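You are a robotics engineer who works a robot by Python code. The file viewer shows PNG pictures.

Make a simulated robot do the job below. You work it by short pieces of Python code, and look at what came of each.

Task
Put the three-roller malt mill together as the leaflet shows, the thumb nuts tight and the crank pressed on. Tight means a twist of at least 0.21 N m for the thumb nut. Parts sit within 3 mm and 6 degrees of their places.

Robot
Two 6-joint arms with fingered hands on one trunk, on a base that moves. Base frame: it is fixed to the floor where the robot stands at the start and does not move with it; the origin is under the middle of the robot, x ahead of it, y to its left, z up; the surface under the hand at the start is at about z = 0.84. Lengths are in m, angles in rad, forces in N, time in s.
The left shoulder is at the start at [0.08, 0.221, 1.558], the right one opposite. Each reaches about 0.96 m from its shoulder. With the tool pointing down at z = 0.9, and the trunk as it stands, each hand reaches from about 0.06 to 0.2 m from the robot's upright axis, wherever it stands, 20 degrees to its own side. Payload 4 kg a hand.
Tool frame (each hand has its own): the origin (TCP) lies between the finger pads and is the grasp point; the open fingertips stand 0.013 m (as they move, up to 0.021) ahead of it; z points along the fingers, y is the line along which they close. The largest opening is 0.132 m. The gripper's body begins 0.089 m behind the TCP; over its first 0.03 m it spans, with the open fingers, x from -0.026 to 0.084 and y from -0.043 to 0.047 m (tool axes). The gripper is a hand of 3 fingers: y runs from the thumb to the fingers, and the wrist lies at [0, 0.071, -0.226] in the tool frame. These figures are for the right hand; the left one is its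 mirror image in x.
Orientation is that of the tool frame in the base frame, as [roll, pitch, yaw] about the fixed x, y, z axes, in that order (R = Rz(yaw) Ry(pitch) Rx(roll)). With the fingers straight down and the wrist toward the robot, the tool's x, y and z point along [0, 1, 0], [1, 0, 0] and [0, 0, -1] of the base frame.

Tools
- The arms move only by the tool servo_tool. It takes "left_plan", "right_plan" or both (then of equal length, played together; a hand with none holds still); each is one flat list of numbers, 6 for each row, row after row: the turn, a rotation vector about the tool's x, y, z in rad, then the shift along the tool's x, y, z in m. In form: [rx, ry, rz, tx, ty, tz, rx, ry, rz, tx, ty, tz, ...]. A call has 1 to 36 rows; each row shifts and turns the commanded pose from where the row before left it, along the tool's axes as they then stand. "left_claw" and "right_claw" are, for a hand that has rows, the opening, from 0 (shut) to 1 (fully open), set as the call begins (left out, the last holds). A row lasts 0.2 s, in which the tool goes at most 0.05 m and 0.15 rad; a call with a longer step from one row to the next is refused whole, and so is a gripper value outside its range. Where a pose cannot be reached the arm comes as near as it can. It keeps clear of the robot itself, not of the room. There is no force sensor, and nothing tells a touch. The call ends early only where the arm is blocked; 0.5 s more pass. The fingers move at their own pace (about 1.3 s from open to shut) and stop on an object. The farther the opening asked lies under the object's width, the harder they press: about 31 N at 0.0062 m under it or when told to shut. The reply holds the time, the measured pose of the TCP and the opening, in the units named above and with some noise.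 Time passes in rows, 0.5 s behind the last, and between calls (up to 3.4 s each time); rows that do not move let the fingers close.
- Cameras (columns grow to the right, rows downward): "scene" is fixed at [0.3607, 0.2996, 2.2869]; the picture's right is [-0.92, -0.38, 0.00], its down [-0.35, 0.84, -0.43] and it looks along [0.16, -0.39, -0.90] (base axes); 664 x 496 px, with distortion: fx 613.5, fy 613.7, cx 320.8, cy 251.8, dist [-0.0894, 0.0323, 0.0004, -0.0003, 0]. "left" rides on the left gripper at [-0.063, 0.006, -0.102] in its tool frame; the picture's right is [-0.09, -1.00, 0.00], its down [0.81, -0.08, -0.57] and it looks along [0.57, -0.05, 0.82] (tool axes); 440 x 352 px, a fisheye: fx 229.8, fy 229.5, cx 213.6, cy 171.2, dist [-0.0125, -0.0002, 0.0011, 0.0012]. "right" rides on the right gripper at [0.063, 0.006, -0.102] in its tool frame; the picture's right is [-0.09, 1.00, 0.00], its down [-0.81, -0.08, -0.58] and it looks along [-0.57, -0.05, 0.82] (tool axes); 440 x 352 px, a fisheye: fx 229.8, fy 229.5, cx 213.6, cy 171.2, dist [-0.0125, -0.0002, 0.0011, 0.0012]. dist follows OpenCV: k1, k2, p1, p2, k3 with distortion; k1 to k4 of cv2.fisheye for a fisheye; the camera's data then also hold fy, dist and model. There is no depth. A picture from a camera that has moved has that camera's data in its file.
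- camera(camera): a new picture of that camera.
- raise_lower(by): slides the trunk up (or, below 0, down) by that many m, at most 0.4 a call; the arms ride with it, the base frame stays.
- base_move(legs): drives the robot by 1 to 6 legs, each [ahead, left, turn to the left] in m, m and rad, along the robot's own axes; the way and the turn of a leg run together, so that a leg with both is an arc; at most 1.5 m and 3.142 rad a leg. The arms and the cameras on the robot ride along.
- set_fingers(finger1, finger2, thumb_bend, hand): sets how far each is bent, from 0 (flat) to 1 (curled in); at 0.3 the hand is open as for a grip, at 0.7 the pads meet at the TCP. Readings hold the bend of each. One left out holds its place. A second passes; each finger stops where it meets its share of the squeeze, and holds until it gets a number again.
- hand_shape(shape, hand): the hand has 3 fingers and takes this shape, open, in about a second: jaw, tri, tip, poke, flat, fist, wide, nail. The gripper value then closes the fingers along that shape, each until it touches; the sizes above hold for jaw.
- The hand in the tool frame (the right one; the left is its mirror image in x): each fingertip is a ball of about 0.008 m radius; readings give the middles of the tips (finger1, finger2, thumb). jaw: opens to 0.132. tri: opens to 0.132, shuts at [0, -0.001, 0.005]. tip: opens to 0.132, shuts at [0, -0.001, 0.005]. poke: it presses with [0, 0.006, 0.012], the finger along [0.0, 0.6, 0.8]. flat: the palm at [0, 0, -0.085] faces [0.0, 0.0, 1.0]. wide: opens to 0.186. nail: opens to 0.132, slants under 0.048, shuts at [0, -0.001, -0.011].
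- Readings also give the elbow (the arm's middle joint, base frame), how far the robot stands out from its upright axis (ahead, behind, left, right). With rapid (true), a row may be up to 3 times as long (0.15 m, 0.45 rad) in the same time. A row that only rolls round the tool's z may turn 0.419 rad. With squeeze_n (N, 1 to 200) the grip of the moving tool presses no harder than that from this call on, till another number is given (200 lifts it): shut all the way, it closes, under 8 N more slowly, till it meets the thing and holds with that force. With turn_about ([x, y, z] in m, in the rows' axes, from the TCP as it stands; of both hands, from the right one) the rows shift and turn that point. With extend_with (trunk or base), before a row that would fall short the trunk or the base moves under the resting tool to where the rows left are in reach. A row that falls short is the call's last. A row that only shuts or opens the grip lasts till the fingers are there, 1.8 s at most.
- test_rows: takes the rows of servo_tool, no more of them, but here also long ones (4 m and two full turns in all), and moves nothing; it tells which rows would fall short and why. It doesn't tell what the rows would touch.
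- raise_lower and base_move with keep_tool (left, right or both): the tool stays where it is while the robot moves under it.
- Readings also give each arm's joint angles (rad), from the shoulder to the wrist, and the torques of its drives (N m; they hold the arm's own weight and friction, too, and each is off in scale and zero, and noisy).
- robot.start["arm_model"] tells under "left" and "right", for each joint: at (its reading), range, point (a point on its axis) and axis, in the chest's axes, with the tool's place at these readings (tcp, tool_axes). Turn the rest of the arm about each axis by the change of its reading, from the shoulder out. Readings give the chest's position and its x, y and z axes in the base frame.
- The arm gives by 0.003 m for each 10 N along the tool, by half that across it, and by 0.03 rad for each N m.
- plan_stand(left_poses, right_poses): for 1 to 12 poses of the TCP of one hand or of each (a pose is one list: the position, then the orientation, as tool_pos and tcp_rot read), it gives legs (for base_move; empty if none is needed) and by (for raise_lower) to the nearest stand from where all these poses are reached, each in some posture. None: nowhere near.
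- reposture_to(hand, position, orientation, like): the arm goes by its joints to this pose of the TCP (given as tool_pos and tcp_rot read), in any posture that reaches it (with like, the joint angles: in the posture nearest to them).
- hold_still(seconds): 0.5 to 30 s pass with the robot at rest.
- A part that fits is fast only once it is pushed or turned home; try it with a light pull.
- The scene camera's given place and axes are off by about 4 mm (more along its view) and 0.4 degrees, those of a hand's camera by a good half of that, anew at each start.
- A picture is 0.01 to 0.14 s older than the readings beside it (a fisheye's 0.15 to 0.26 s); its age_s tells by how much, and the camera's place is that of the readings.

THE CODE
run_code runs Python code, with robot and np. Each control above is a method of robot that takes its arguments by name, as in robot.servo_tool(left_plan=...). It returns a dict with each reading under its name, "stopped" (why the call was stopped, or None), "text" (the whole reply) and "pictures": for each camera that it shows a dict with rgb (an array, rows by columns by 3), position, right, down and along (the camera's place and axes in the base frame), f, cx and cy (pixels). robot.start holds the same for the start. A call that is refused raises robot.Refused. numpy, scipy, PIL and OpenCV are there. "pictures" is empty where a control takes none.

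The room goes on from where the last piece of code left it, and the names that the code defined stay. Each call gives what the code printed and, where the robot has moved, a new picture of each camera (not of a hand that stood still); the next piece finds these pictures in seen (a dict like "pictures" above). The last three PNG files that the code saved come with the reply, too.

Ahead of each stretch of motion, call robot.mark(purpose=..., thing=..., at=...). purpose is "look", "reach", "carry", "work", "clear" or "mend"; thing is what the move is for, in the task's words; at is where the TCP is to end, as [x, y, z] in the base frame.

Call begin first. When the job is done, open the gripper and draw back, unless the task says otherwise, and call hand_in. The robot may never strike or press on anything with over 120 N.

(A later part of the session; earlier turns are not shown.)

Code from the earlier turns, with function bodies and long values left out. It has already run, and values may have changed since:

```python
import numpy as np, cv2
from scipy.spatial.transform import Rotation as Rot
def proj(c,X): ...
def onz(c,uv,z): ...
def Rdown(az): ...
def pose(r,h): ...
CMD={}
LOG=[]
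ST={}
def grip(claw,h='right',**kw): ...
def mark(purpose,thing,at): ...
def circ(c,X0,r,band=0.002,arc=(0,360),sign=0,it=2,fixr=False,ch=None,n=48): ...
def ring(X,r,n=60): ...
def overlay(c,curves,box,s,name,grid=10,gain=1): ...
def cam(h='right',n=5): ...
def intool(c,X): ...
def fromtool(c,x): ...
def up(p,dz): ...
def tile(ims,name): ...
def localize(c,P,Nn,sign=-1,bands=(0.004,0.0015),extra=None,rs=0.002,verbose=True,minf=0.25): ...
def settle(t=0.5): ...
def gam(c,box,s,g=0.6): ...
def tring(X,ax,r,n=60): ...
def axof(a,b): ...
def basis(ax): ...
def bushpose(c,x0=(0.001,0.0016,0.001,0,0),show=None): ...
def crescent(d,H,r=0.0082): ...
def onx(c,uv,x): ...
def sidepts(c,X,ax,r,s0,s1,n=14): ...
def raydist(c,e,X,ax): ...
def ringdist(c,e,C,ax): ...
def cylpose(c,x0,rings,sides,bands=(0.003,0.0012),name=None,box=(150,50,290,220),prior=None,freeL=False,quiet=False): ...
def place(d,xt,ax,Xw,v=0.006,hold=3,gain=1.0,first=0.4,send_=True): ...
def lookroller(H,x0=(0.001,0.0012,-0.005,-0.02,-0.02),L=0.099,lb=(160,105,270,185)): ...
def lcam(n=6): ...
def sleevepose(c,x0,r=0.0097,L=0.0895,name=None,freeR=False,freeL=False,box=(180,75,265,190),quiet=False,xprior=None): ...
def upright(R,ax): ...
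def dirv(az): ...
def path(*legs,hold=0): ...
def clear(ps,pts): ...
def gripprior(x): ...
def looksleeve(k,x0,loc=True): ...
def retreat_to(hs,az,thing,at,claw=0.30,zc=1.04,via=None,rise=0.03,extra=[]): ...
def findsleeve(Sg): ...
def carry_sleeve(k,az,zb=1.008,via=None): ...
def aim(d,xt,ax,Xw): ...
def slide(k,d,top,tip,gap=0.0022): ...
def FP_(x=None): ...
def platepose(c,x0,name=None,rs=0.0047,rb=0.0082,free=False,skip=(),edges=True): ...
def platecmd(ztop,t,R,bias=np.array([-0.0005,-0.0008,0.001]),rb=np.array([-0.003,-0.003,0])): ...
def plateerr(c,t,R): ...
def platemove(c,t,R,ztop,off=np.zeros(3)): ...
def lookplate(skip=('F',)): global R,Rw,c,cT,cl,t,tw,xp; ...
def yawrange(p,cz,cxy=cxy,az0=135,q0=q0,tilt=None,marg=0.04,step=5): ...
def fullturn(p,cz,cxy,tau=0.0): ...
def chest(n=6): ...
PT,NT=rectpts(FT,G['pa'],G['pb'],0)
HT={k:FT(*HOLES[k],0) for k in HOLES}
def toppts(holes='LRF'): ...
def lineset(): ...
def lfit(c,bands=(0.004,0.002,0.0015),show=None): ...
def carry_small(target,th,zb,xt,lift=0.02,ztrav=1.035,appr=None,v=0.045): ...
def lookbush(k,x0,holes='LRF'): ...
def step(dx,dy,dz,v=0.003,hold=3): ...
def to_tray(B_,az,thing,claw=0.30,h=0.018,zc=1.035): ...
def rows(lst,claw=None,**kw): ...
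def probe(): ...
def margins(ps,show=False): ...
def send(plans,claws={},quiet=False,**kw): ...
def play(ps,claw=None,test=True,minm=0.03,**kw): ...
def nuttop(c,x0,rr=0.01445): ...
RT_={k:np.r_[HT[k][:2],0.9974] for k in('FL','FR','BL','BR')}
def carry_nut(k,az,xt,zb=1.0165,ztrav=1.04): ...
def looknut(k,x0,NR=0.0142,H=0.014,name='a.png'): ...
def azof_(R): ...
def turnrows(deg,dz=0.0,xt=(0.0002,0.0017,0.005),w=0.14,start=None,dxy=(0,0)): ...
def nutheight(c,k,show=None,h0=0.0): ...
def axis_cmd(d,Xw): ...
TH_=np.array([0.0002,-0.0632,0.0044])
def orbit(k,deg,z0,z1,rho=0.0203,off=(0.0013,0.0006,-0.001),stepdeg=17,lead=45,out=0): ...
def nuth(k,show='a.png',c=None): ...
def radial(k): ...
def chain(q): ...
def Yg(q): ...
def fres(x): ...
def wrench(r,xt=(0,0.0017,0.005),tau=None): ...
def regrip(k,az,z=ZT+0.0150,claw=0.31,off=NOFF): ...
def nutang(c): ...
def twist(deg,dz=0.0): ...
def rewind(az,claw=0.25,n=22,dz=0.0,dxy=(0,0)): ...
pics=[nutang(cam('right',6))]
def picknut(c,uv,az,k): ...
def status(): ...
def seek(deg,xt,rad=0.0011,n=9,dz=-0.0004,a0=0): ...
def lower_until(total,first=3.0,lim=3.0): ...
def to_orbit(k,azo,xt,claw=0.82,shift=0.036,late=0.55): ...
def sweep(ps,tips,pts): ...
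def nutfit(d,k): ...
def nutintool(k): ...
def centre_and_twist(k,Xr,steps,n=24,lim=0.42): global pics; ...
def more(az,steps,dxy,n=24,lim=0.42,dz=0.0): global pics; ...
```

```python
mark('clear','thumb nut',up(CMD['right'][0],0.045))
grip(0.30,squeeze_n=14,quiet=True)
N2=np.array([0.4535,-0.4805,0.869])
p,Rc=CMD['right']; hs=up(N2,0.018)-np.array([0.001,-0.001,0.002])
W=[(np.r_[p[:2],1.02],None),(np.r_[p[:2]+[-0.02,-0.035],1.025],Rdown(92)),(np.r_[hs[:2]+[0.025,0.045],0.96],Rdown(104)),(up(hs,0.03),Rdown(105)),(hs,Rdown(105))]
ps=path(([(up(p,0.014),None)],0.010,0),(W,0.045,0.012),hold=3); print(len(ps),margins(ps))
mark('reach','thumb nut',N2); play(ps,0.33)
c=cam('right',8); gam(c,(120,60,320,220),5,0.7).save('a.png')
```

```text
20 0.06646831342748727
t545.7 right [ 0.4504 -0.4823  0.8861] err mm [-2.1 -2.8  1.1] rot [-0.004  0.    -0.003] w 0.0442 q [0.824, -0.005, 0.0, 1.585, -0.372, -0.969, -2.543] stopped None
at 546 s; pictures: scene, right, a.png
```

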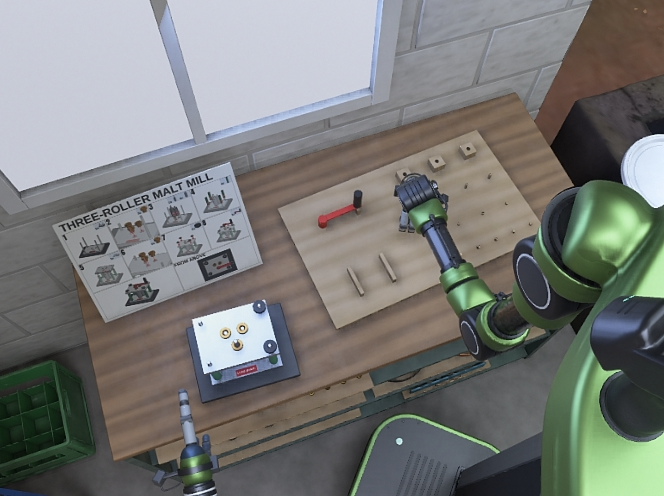

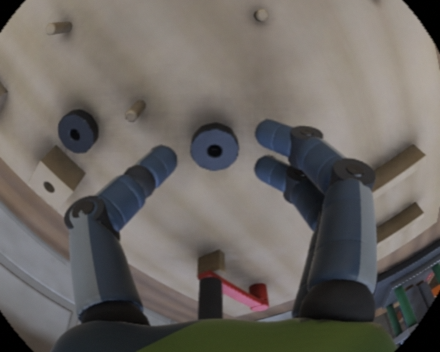

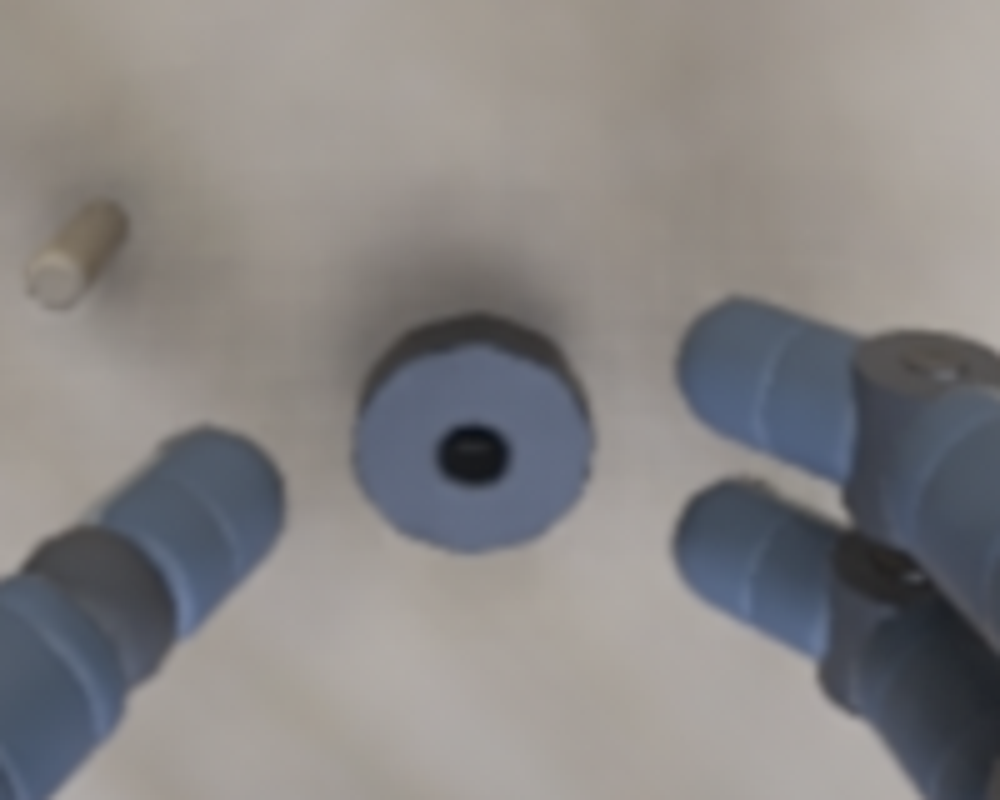

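```python
cN2=c
xn,ps=picknut(c,(214.2,150.5),155,'BL')
if np.hypot(xn[0],xn[1]-0.0014)<0.004:
    mark('carry','thumb nut',up(HT['BL'],0.02)); play(ps)
    d,xn=looknut('BL',xn)
```

```text
[ 0.4551 -0.4823  0.869 ] 0.004480302290905598 [ 0.4549 -0.4824  0.869 ] 0.014442077327711007
[ 0.0049 -0.0017 -0.0155]
t547.0 right [ 0.4569 -0.4837  0.8737] err mm [-0.5 -2.5  4.2] rot [-0.004  0.    -0.003] w 0.0442 q [0.813, 0.014, 0.0, 1.524, -0.389, -0.934, -2.513] stopped None
w 0.022 [[0.0122, 0.0213, 0.005], [-0.0116, 0.0167, 0.0051], [-0.0003, -0.0189, 0.0046]]
in hand [0.0029 0.0015 0.0005] 0.004522263661794931 [ 0.2  0.1  1.  -0.   0.  -0. ]
27 0.4155995229238445
t555.5 right [0.7866 0.0054 1.0194] err mm [-0.3 -1.3  2.4] rot [-0.004 -0.006 -0.005] w 0.0215 q [-0.307, 0.545, 0.0, 1.208, -0.485, -1.232, -2.358] stopped None
localize: n 29 shift mm [-1.8 -0.3  0.3] rot [-0.0005  0.0008  0.0005] bias px 0.01 res 0.06 true-cmd mm [-2.  -2.2  2.9] rot [-0.006 -0.006 -0.004]
nut top in tool [0.0034 0.0013 0.0005] bore r 0.0042  top - rod top mm [-0.6 -1.9 22. ] rod in tool [0.0014 0.0018 0.0225]
at 555 s; pictures: scene, right, a.png
```

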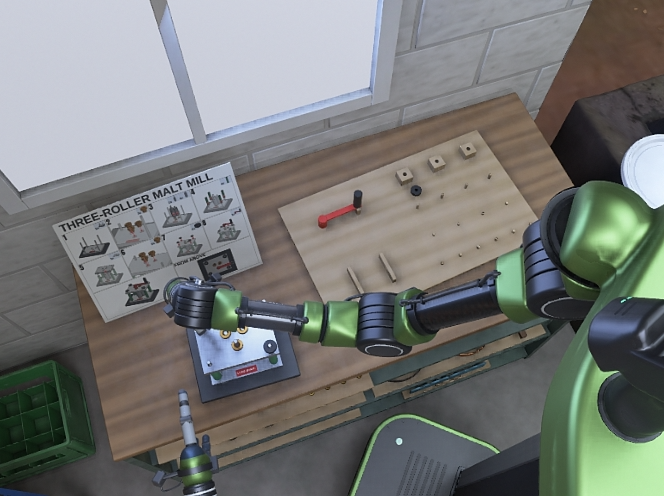

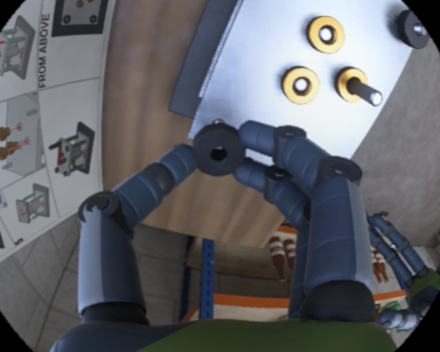

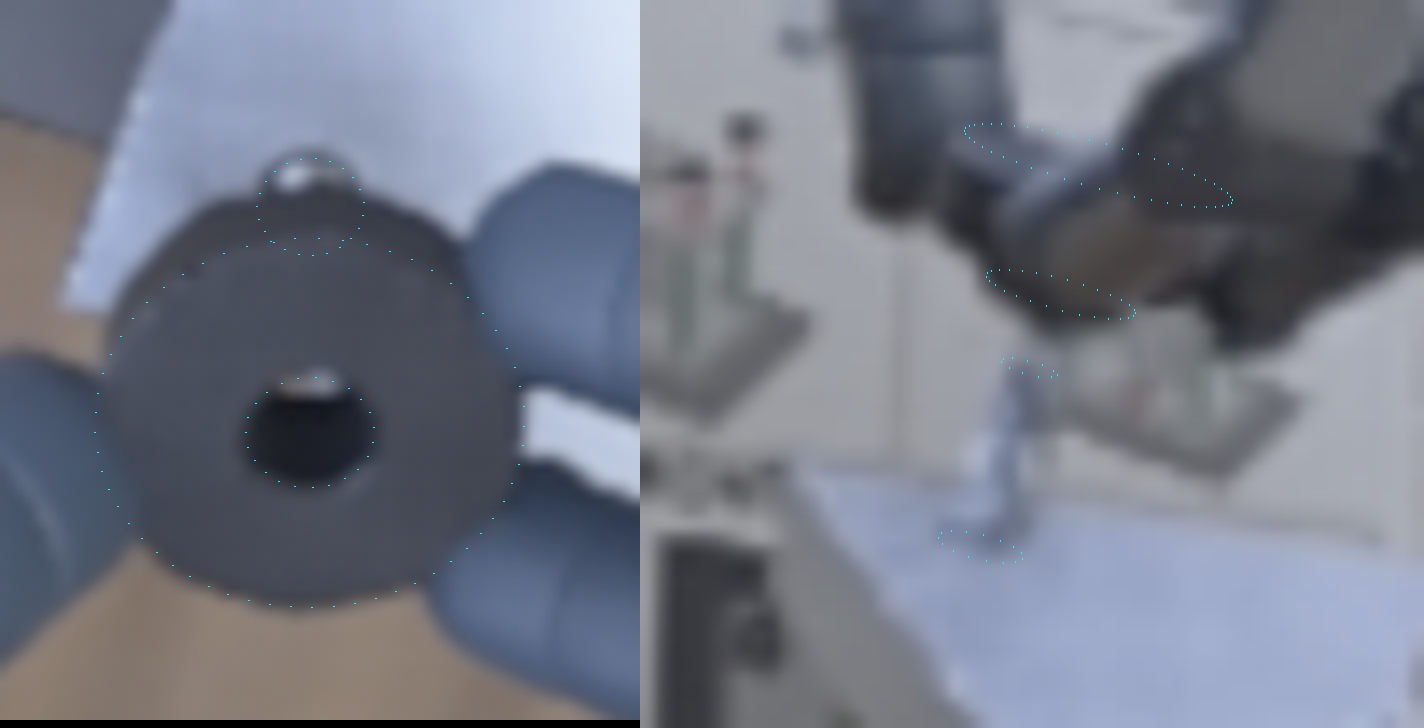

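```python
import inspect
d,xn2=looknut('BL',xn)
print(xn2, CMD['right'][0], pose(ST['r'],'right')[0]); status()
c=cam('right',6); gam(c,(120,60,320,260),4,0.7).save('b.png')
```

```text
localize: n 29 shift mm [-1.8 -0.3  0.3] rot [-0.0005  0.0008  0.0006] bias px 0.01 res 0.07 true-cmd mm [-2.  -2.2  2.9] rot [-0.006 -0.006 -0.004]
nut top in tool [0.0034 0.0014 0.0005] bore r 0.0042  top - rod top mm [-0.6 -1.9 22. ] rod in tool [0.0014 0.0018 0.0225]
[0.0034 0.0014 0.0005] [0.7869 0.0067 1.017 ] [0.7866 0.0054 1.0194]
az 155 tcp z 1.0194 err [-0.3 -1.3  2.4] lag -0.28 wrench [-0.59 -0.3   0.51  0.11 -0.01  0.08]
at 555 s; pictures: a.png, b.png
```

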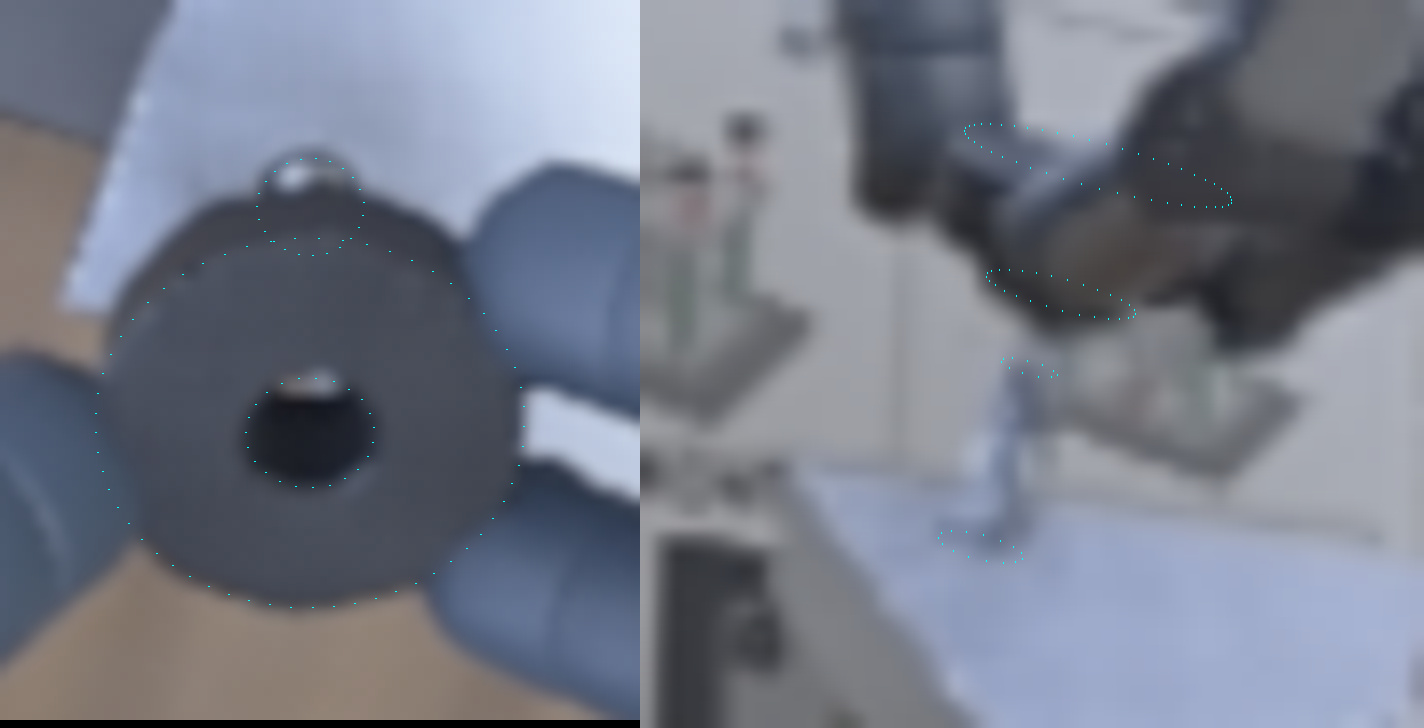

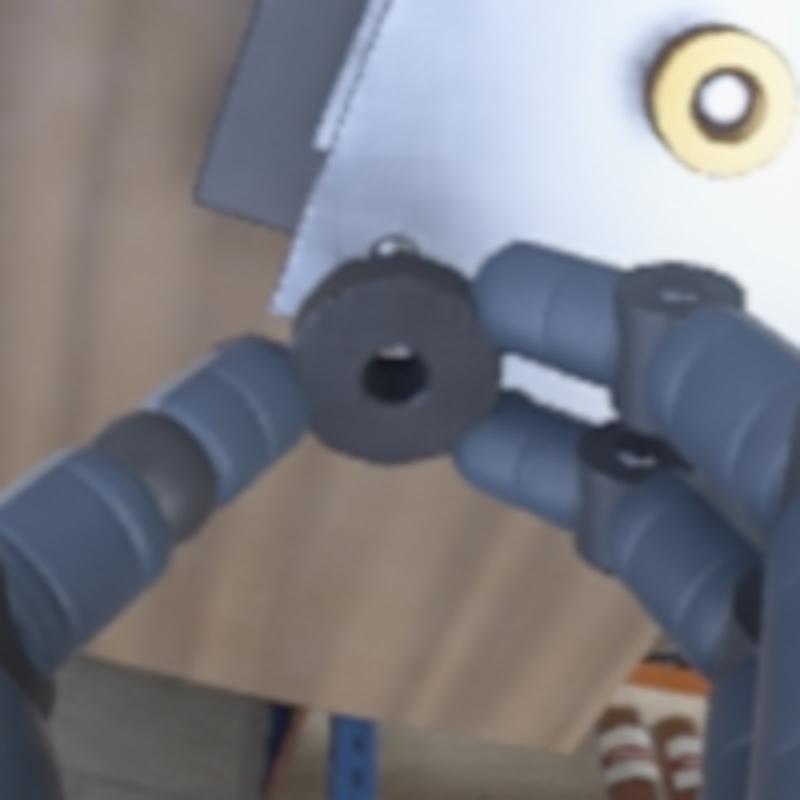

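```python
xt=np.array([0.0023,0.0014,0.016])
mark('carry','thumb nut',up(RT_['BL'],0.002))
rows([(0.2,0.7,-1.5),(0.3,1.1,-3.5),(0.3,1.1,-5.5),(0.3,1.1,-7),(0.3,1.1,-7),(0.3,1.1,-7)],quiet=True); status()
d,xn2=looknut('BL',(0.0023,0.0014,0.0025))
```

```text
az 155 tcp z 1.0126 err [-0.9 -2.2  2.6] lag -0.28 wrench [ 1.22 -0.45 -1.09 -0.01  0.02 -0.04]
localize: n 27 shift mm [0.8 0.  1.2] rot [-0.0002  0.0003  0.0009] bias px -0.01 res 0.09 true-cmd mm [ 0.6 -1.4  4.1] rot [-0.005 -0.005 -0.003]
nut top in tool [0.0017 0.0009 0.0025] bore r 0.0042  top - rod top mm [ 3.5  1.3 14.2] rod in tool [0.0044 0.0035 0.0167]
at 557 s; pictures: scene, right, a.png
```

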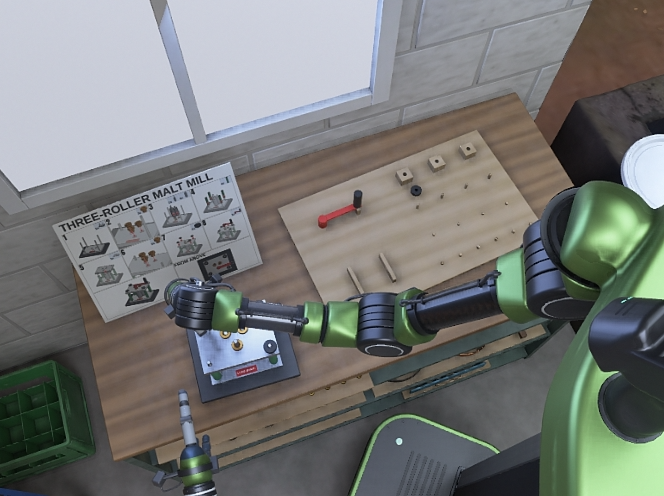

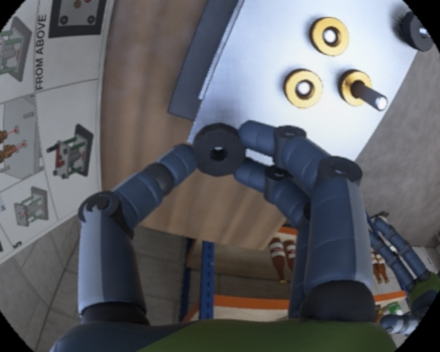

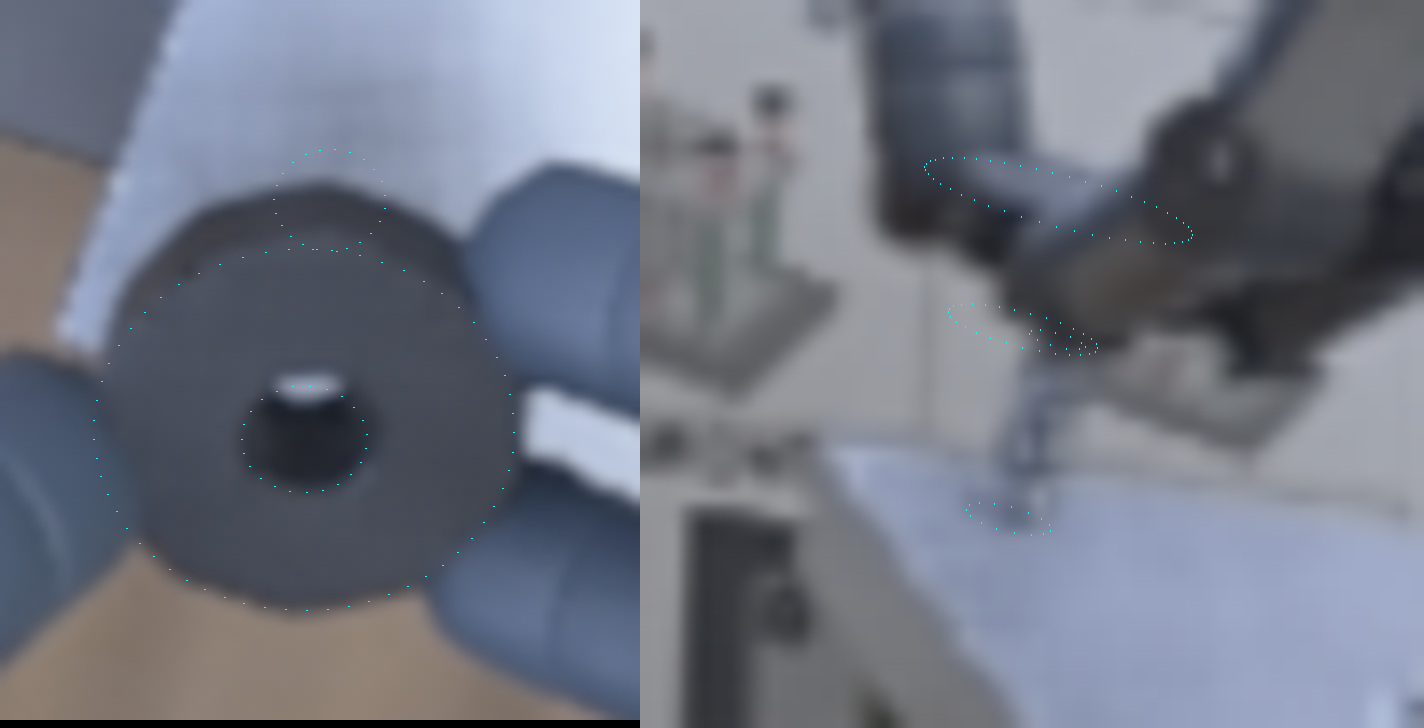

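```python
c=cam('right',10)
FLT={k:up(HT[k],0.0073) for k in 'LRF'}
for k in 'LR':
    X,r_,e=circ(c,FLT[k],0.0125,band=0.003,ch=(1,0,-1),it=3); print(k,((X-FLT[k])*1000).round(1),r_,e)
d=localize(c,*toppts(''),bands=(0.004,0.0015,0.001))
for k in 'LR':
    X,r_,e=circ(d,FLT[k],0.0125,band=0.003,ch=(1,0,-1),it=3); print(k,((X-FLT[k])*1000).round(1),r_,e)
overlay(dict(d,rgb=255*(c['rgb']/255)**0.9),[PT]+[ring(FLT[k],0.0125) for k in 'LRF']+[ring(HT['BL'],0.0046),ring(up(HT['FR'],0.0134),0.0146)],(160,0,440,200),4,'a.png',0)
print(intool(d,RT_['BL']))
```

```text
L [-3.8 -0.2  0. ] 0.011000905704695215 0.050566683110972246
R [ 8.  -7.3  0. ] 0.007619046717519843 0.11471076578471129
localize: n 27 shift mm [0.8 0.  1.2] rot [-0.0002  0.0003  0.001 ] bias px -0.00 res 0.09 true-cmd mm [ 0.6 -1.4  4.1] rot [-0.005 -0.005 -0.003]
L [-4.4  1.   0. ] 0.012125812049945691 0.08599995485022874
R [ 8.2 -7.3  0. ] 0.007664317070714401 0.07716338411835874
[0.0044 0.0035 0.0167]
at 557 s; pictures: a.png
```

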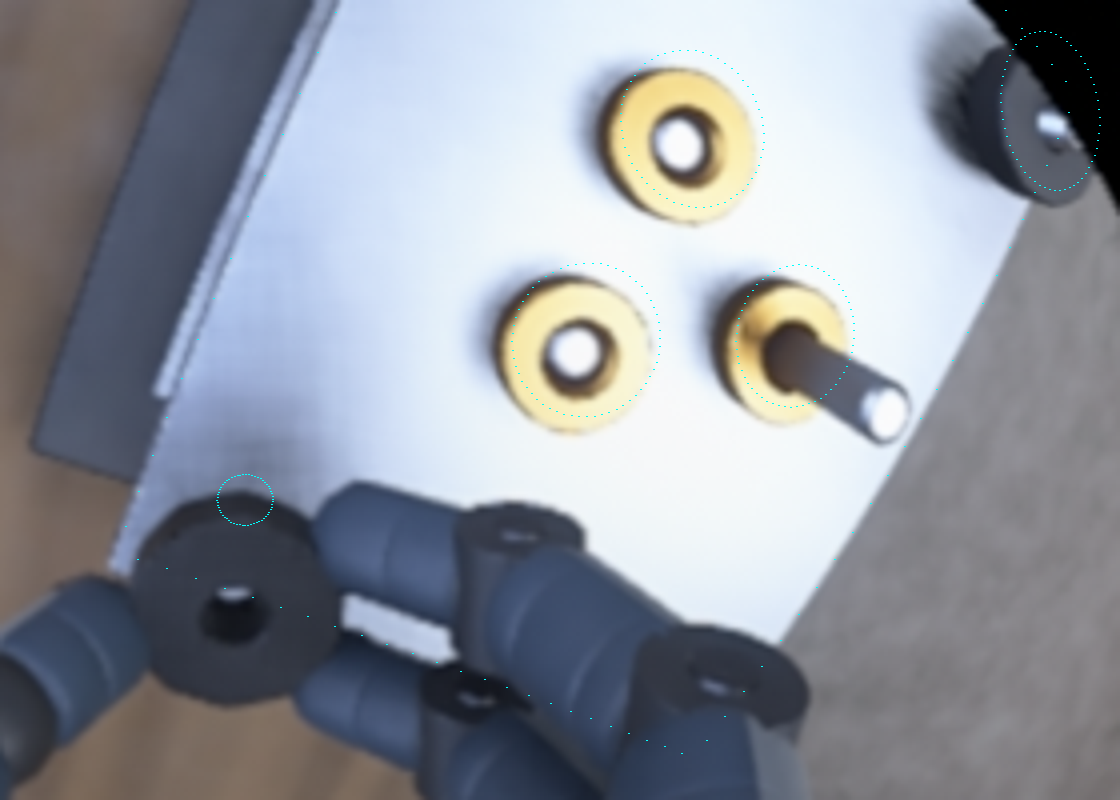

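```python
def flange(c,k):
    X=FLT[k]; u,v=proj(c,X); im=c['rgb'].astype(float); yb=(im[...,0]-im[...,2])
    # seed from the yellow blob
    import scipy.ndimage as ndi
    m=ndi.binary_fill_holes(yb>25); lab,n=ndi.label(m); l=lab[int(round(v)),int(round(u))]
    if l==0: return None
    vv,uu=np.nonzero(lab==l); X0=onz(c,(uu.mean(),vv.mean()),X[2])
    return X0
def loc2(c,ks='LR',verbose=True):
    o=np.mean([FLT[k]-flange(c,k) for k in ks],0); 
    c2=dict(c); c2['position']=c['position']+o; c2['tp']=(c['tp'][0]+o,c['tp'][1])
    d=localize(c2,*toppts(''),bands=(0.002,0.001,0.001),verbose=verbose); 
    if verbose: print('seed',(o*1000).round(1),'flanges after',[((flange(d,k)-FLT[k])*1000).round(1) for k in ks])
    return d
d=loc2(c)
Xb,rb,cT=nuttop(c,(0.0023,0.0014,0.0025)); print(Xb,'rod',intool(d,RT_['BL']),(fromtool(d,Xb)-RT_['BL'])*1000)
overlay(dict(d,rgb=255*(c['rgb']/255)**0.9),[PT]+[ring(FLT[k],0.0125) for k in 'LRF']+[ring(HT['BL'],0.0046),ring(RT_['BL'],0.003),ring(up(HT['FR'],0.0134),0.0146)],(160,0,440,200),4,'a.png',0)
```

```text
localize: n 28 shift mm [ 1.5 -0.6  1.1] rot [-0.0004  0.0005  0.0009] bias px -0.01 res 0.07 true-cmd mm [-1.6 -3.1  4.1] rot [-0.006 -0.005 -0.003]
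seed [-3.  -1.1  0. ] flanges after [array([ 0.9, -0.6,  0. ]), array([ 1.1, -0.1,  0. ])]
[0.0017 0.0008 0.0025] rod [0.0019 0.0023 0.0166] [ 1.3263 -0.3596 14.1543]
at 557 s; pictures: a.png
```

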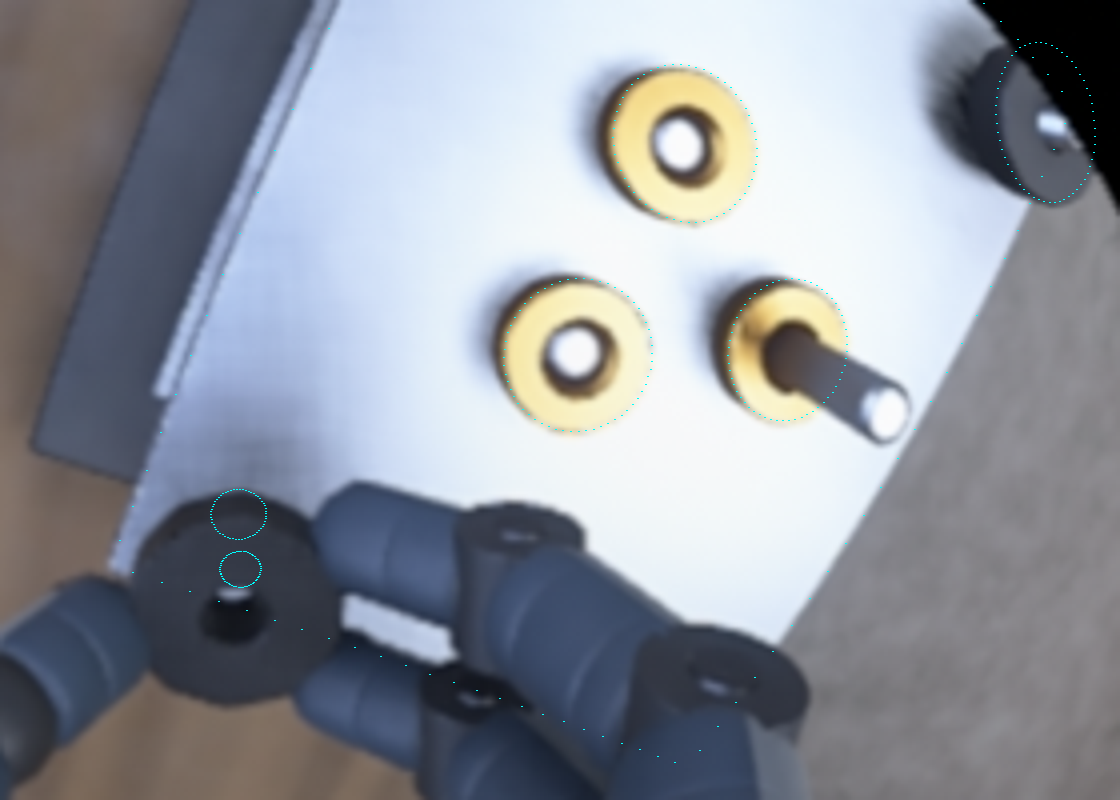

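```python
xt=np.array([0.0018,0.0011,0.016])
p0,R0=CMD['right']; sv=CMD['right']
CMD['right']=(p0+np.array([-0.0008,0.0005,-0.0008]),R0); ps=seek(-20,xt,rad=0.0009,dz=-0.0015); CMD['right']=sv
play(ps,quiet=True); W=status()
c=cam('right',8); d=loc2(c); Xb,rb,cT=nuttop(c,(0.0023,0.0014,0.0025)); print(Xb,'rod',intool(d,RT_['BL']),(fromtool(d,Xb)-RT_['BL'])*1000)
gam(c,(170,110,270,200),8,0.7).save('a.png')
```

```text
az 175 tcp z 1.0099 err [-0.2 -1.1  2.2] lag -0.23 wrench [ 1.08 -1.45 -0.02  0.03 -0.02  0.04]
localize: n 39 shift mm [ 0.4 -1.   0.5] rot [-0.0005 -0.0007  0.0006] bias px 0.02 res 0.08 true-cmd mm [-1.7 -3.1  2.5] rot [-0.007 -0.002 -0.004]
seed [-2.3 -0.5  0. ] flanges after [array([-0.1, -1.4,  0. ]), array([ 0.6, -0.4,  0. ])]
[0.0018 0.0015 0.0025] rod [0.0019 0.0012 0.0128] [-0.2463  0.1724 10.3127]
at 559 s; pictures: scene, right, a.png
```

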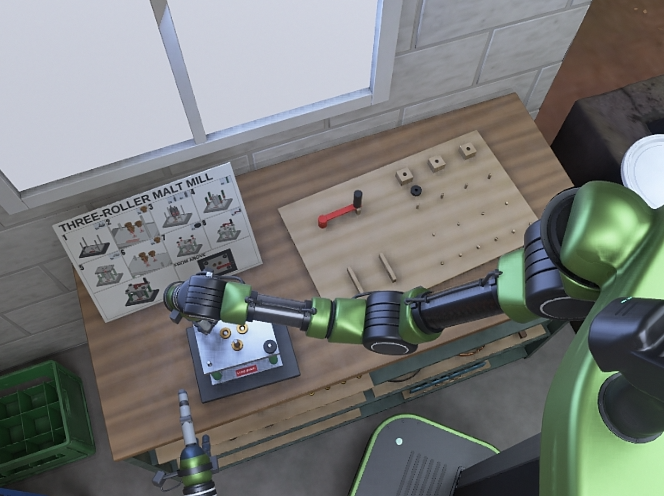

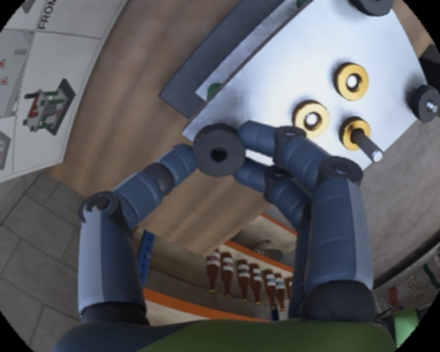

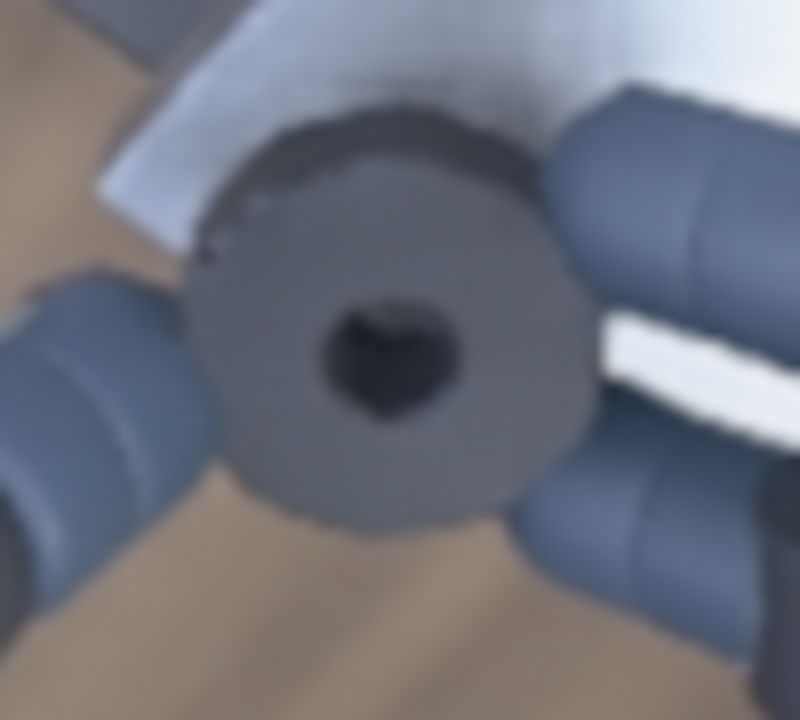

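```python
W,done=lower_until(10.5,first=4.0); print(done)
c=cam('right',8); d=loc2(c); Xb,rb,cT=nuttop(c,(0.0023,0.0014,0.0025)); print(Xb,'rod',intool(d,RT_['BL']),(fromtool(d,Xb)-RT_['BL'])*1000)
gam(c,(170,110,270,200),8,0.7).save('a.png')
```

```text
az 175 tcp z 1.0058 err [-0.1 -1.6  2.1] lag -0.34 wrench [ 0.63 -0.27 -0.48 -0.03  0.01 -0.  ]
az 175 tcp z 0.9986 err [ 0.1 -1.4  1.4] lag -0.34 wrench [-0.12 -1.88 -0.41  0.02 -0.02  0.04]
10.5
localize: n 35 shift mm [ 0.8 -1.4  1.4] rot [-0.0005 -0.0008  0.0032] bias px 0.03 res 0.10 true-cmd mm [-2.5 -2.7  2.9] rot [-0.004 -0.002 -0.002]
seed [-3.  -0.3  0. ] flanges after [array([-0.7, -1.8,  0. ]), array([ 0.7, -0.4,  0. ])]
[0.0016 0.0012 0.0025] rod [0.0023 0.0004 0.0027] [-0.7511  0.7392  0.2262]
at 561 s; pictures: scene, right, a.png
```

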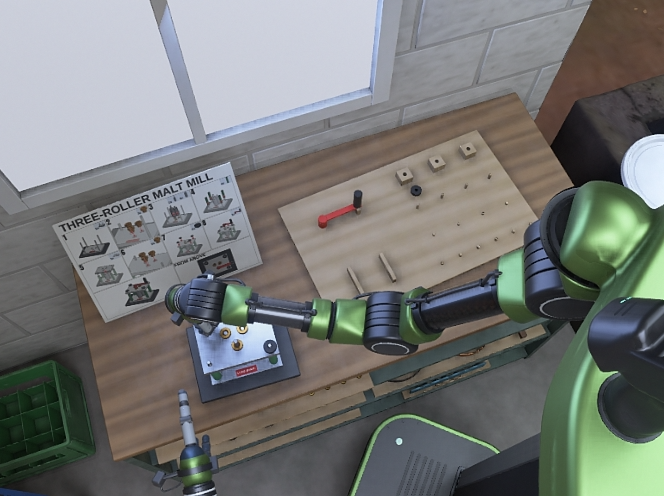

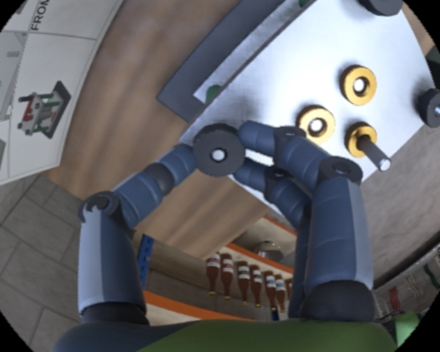

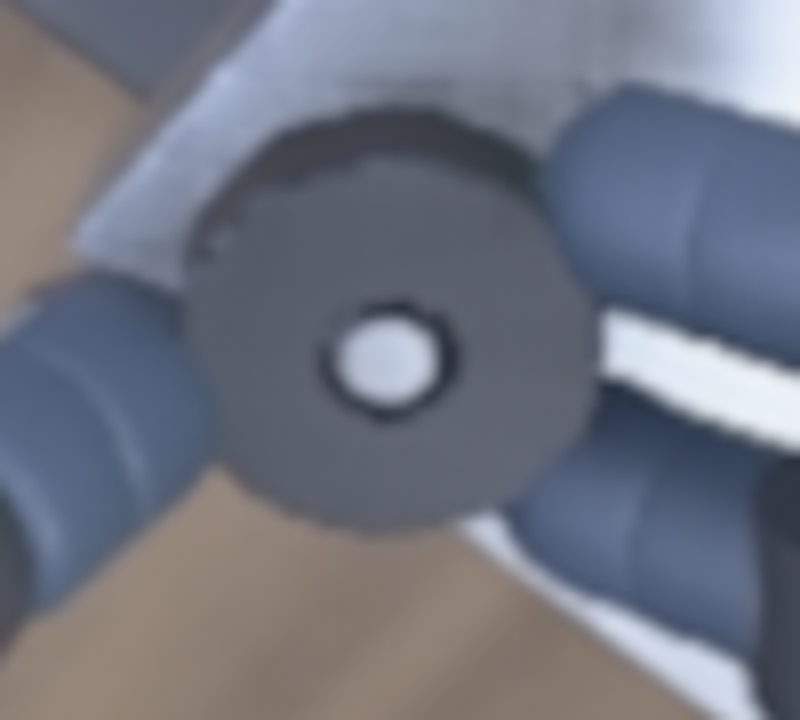

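```python
xt=np.array([0.0016,0.0012,0.005])
mark('work','thumb nut',up(RT_['BL'],-0.001))
p0,R0=CMD['right']; st=(up(p0,-0.0014),R0)
ps=[(up(p0,-0.0008),R0),st]+turnrows(88,-0.0006,xt,start=st); ps+=[ps[-1]]*2
print(margins(ps)); play(ps,quiet=True); W=status()
c=cam('right',8); gam(c,(170,110,270,200),8,0.7).save('a.png')
```

```text
0.2661224922293144
az 87 tcp z 0.9983 err [ 0.5 -2.9  3.1] lag -0.13 wrench [ 0.45  1.56 -4.1   0.01  0.01 -0.09]
at 565 s; pictures: scene, right, a.png
```

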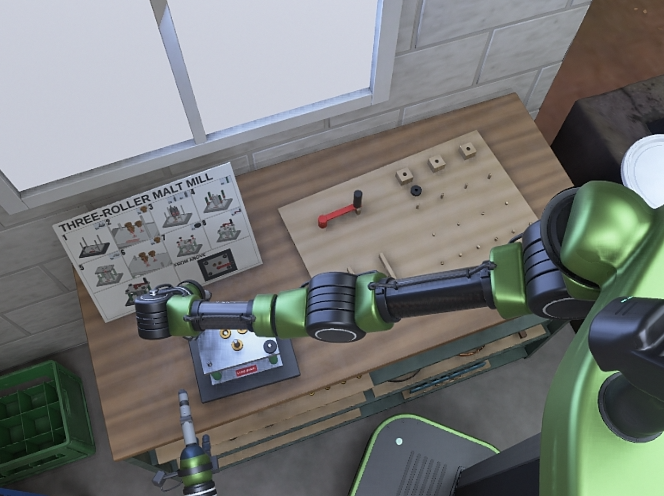

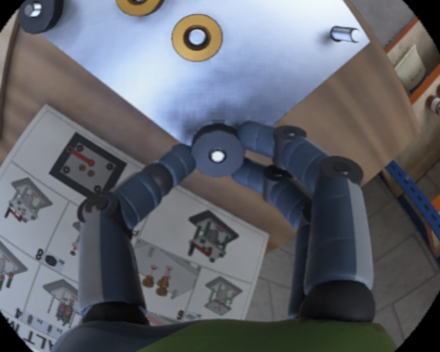

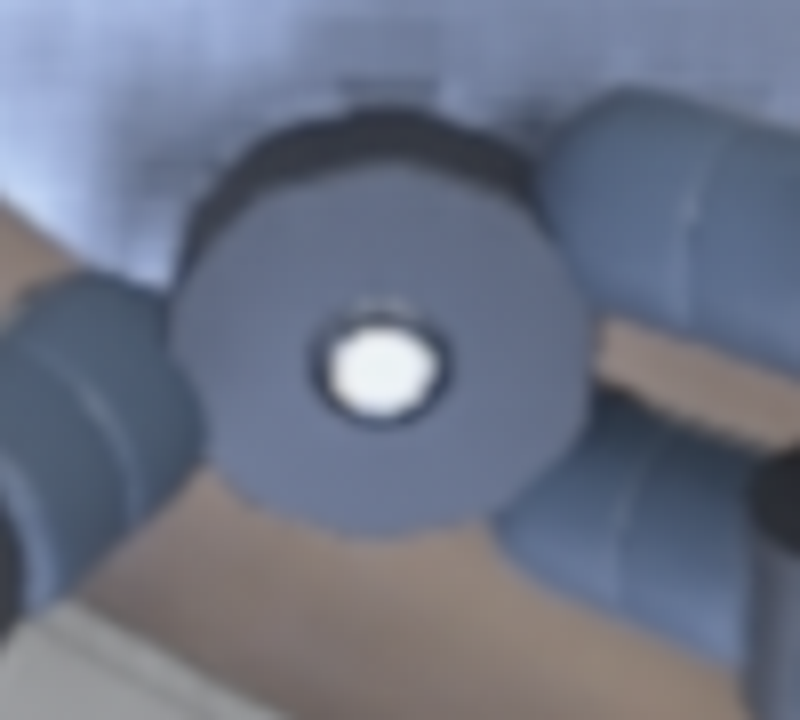

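```python
def to_orbit_ps(k,azo,xt,shift=0.036,late=0.55,rise=0.010):
    p0,R0=CMD['right']; C=p0+R0@np.array(xt); off=np.r_[(C-RT_[k])[:2],-0.0005]; da=np.radians((azo-azof_(R0)+180)%360-180); n=max(8,int(np.ceil(abs(da)/0.135))+1); ps=[]
    for i in range(n+2):
        f=min(1,(i+0.5)/(n-0.5)); g=np.clip(((i+1)/(n+2)-late)/(1-late),0,1); g=g*g*(3-2*g)
        Rr=Rot.from_rotvec([0,0,da*f]).as_matrix()@R0; o=np.array(xt)*[1,1,0]*(1-g)+np.array([0,0.0017-shift,0])*g
        ps.append((np.r_[(C-Rr@o)[:2],p0[2]+rise-(rise-0.007)*g],Rr))
    return ps,off
TH82=TH_.copy(); TH92=np.array([0.0002,-0.0698,0.0042]); F92=[[0.012,0.0687,0.005],[-0.012,0.0687,0.005]]
ps,off=to_orbit_ps('BL',150,xt,shift=0.0426,late=0.6); print(off,len(ps),margins(ps))
for nm,pt in (('FL',RT_['FL']),('F',HT['F']),('L',HT['L'])):
    print(nm,sweep(ps,F92,[pt+off]),sweep(ps,[TH92],[pt+off]))
sv=CMD['right']; CMD['right']=ps[-1]; TH_=TH92
po=orbit('BL',720,0.993,0.991,rho=0.0183,off=off,stepdeg=20); CMD['right']=sv
for nm,pt in (('FL',RT_['FL']),('F',HT['F']),('L',HT['L'])):
    print(nm,sweep(po,F92,[pt+off]),sweep(po,[TH92],[pt+off]))
print([ (l if isinstance(l,str) else str(l)[:80]) for l in LOG[-3:]])
```

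```text
[ 0.0017  0.0035 -0.0005] 12 0.3218374783974116
FL 0.01660754141771805 0.12363310461419806
F 0.026367586956534295 0.12565234432408853
L 0.042160617539588274 0.08710082362532244
FL 0.0356783939521839 0.07685167737548819
F 0.03027453357415317 0.07917425313916718
L 0.06462213734576563 0.0424022070379841
["({'left': (array([0.6917, 0.2045, 1.0288]), array([[-0.8006, -0.2709,  0.5344],\n", "({'left': (array([0.6917, 0.2045, 1.0288]), array([[-0.8006, -0.2709,  0.5344],\n", "({'left': (array([0.6917, 0.2045, 1.0288]), array([[-0.8006, -0.2709,  0.5344],\n"]
at 565 s; pictures: none, as the robot has not moved
```

```python
ps,off=to_orbit_ps('BL',150,xt,shift=0.0426,late=0.68,rise=0.012); print(sweep(ps,F92,[RT_['FL']+off]),sweep(ps,F92,[HT['F']+off]))
r=play(ps,0.92,squeeze_n=200,quiet=True); print(r['right_fingertips']); status(); radial('BL')
TH_=np.array(r['right_fingertips'][2]); TH_[0]=0.0002; print(TH_)
h,d,Xr=nuth('BL')
```

```text
0.02216680231262714 0.026748938295919827
[[0.0119, 0.0685, 0.0051], [-0.0118, 0.0681, 0.005], [0.0, -0.0701, 0.0043]]
az 150 tcp z 1.0029 err [-0.3 -2.3  0.7] lag -0.15 wrench [-0.42  0.13 -0.34  0.05 -0.    0.08]
  angle -23 cmd r 28.9 read r 29.9 z 21.3 tip [ 0.     -0.0701  0.0043] [0.49, 16.65, 0.46, 7.35, -0.22, 0.02, 0.05]
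[ 0.0002 -0.0701  0.0043]
nut top - rod top -1.0 mm rod seen - model [-0.2  0.4  0. ] thumb [ 25.3 -14.8   3. ] [0.49, 16.65, 0.46, 7.35, -0.22, 0.02, 0.05]
at 568 s; pictures: scene, right, a.png
```

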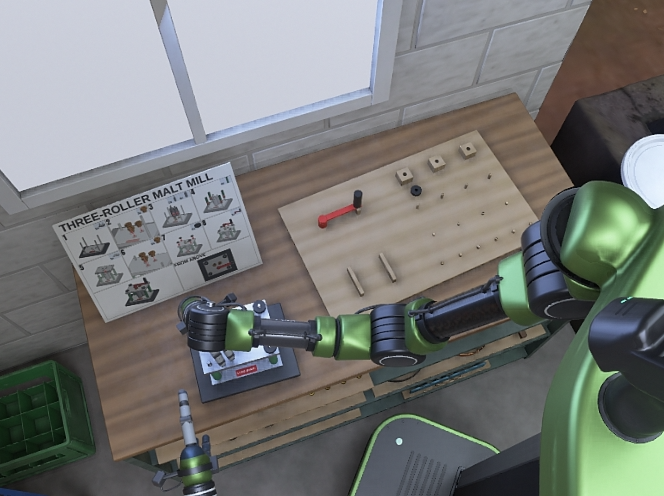

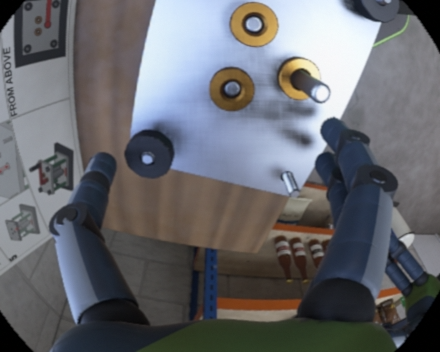

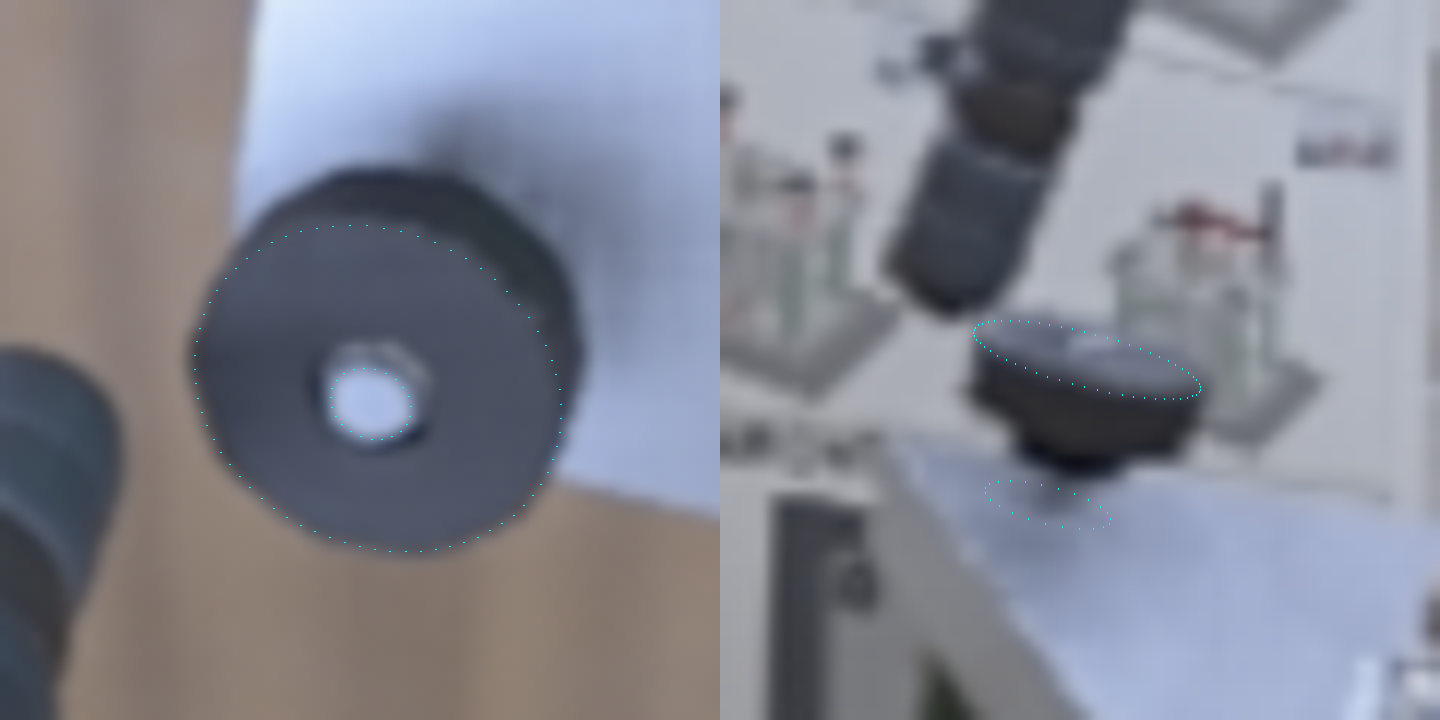

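```python
def offnow(k,d,Xr):
    tc=CMD['right'][0]+CMD['right'][1]@TH_; return (tc-RT_[k])-(fromtool(d,TH_)-Xr)
o=offnow('BL',d,Xr); print(o*1000)
off=np.r_[0.5*(o[:2]+off[:2]),o[2]]; print(off)
mark('work','thumb nut',up(HT['BL'],0.016))
ps=orbit('BL',720,0.9928,0.9912,rho=0.0183,off=off,stepdeg=20); print(len(ps),margins(ps))
play(ps,quiet=True); settle(0.5); status(); radial('BL'); h,d,Xr=nuth('BL'); print(nutfit(d,'BL')[:2])
```

```text
[ 1.6992  3.6465 -2.523 ]
[ 0.0017  0.0036 -0.0025]
36 0.6491751736693716
az 150 tcp z 0.9973 err [ 1.5 -3.6  4.3] lag 0.19 wrench [-4.78  0.28 -0.93 -0.01 -0.03 -0.11]
  angle -18 cmd r 18.4 read r 22.3 z 15.9 tip [-0.0001 -0.0714  0.0044] [-0.5, 13.66, 0.44, 6.26, 0.06, -0.98, -0.02]
nut top - rod top -3.7 mm rod seen - model [-0.1  0.5  0. ] thumb [ 18.4 -10.   -3.7] [-0.5, 13.66, 0.44, 6.26, 0.06, -0.98, -0.02]
(np.float64(-0.004000000000000024), 0.0146)
at 576 s; pictures: scene, right, a.png
```

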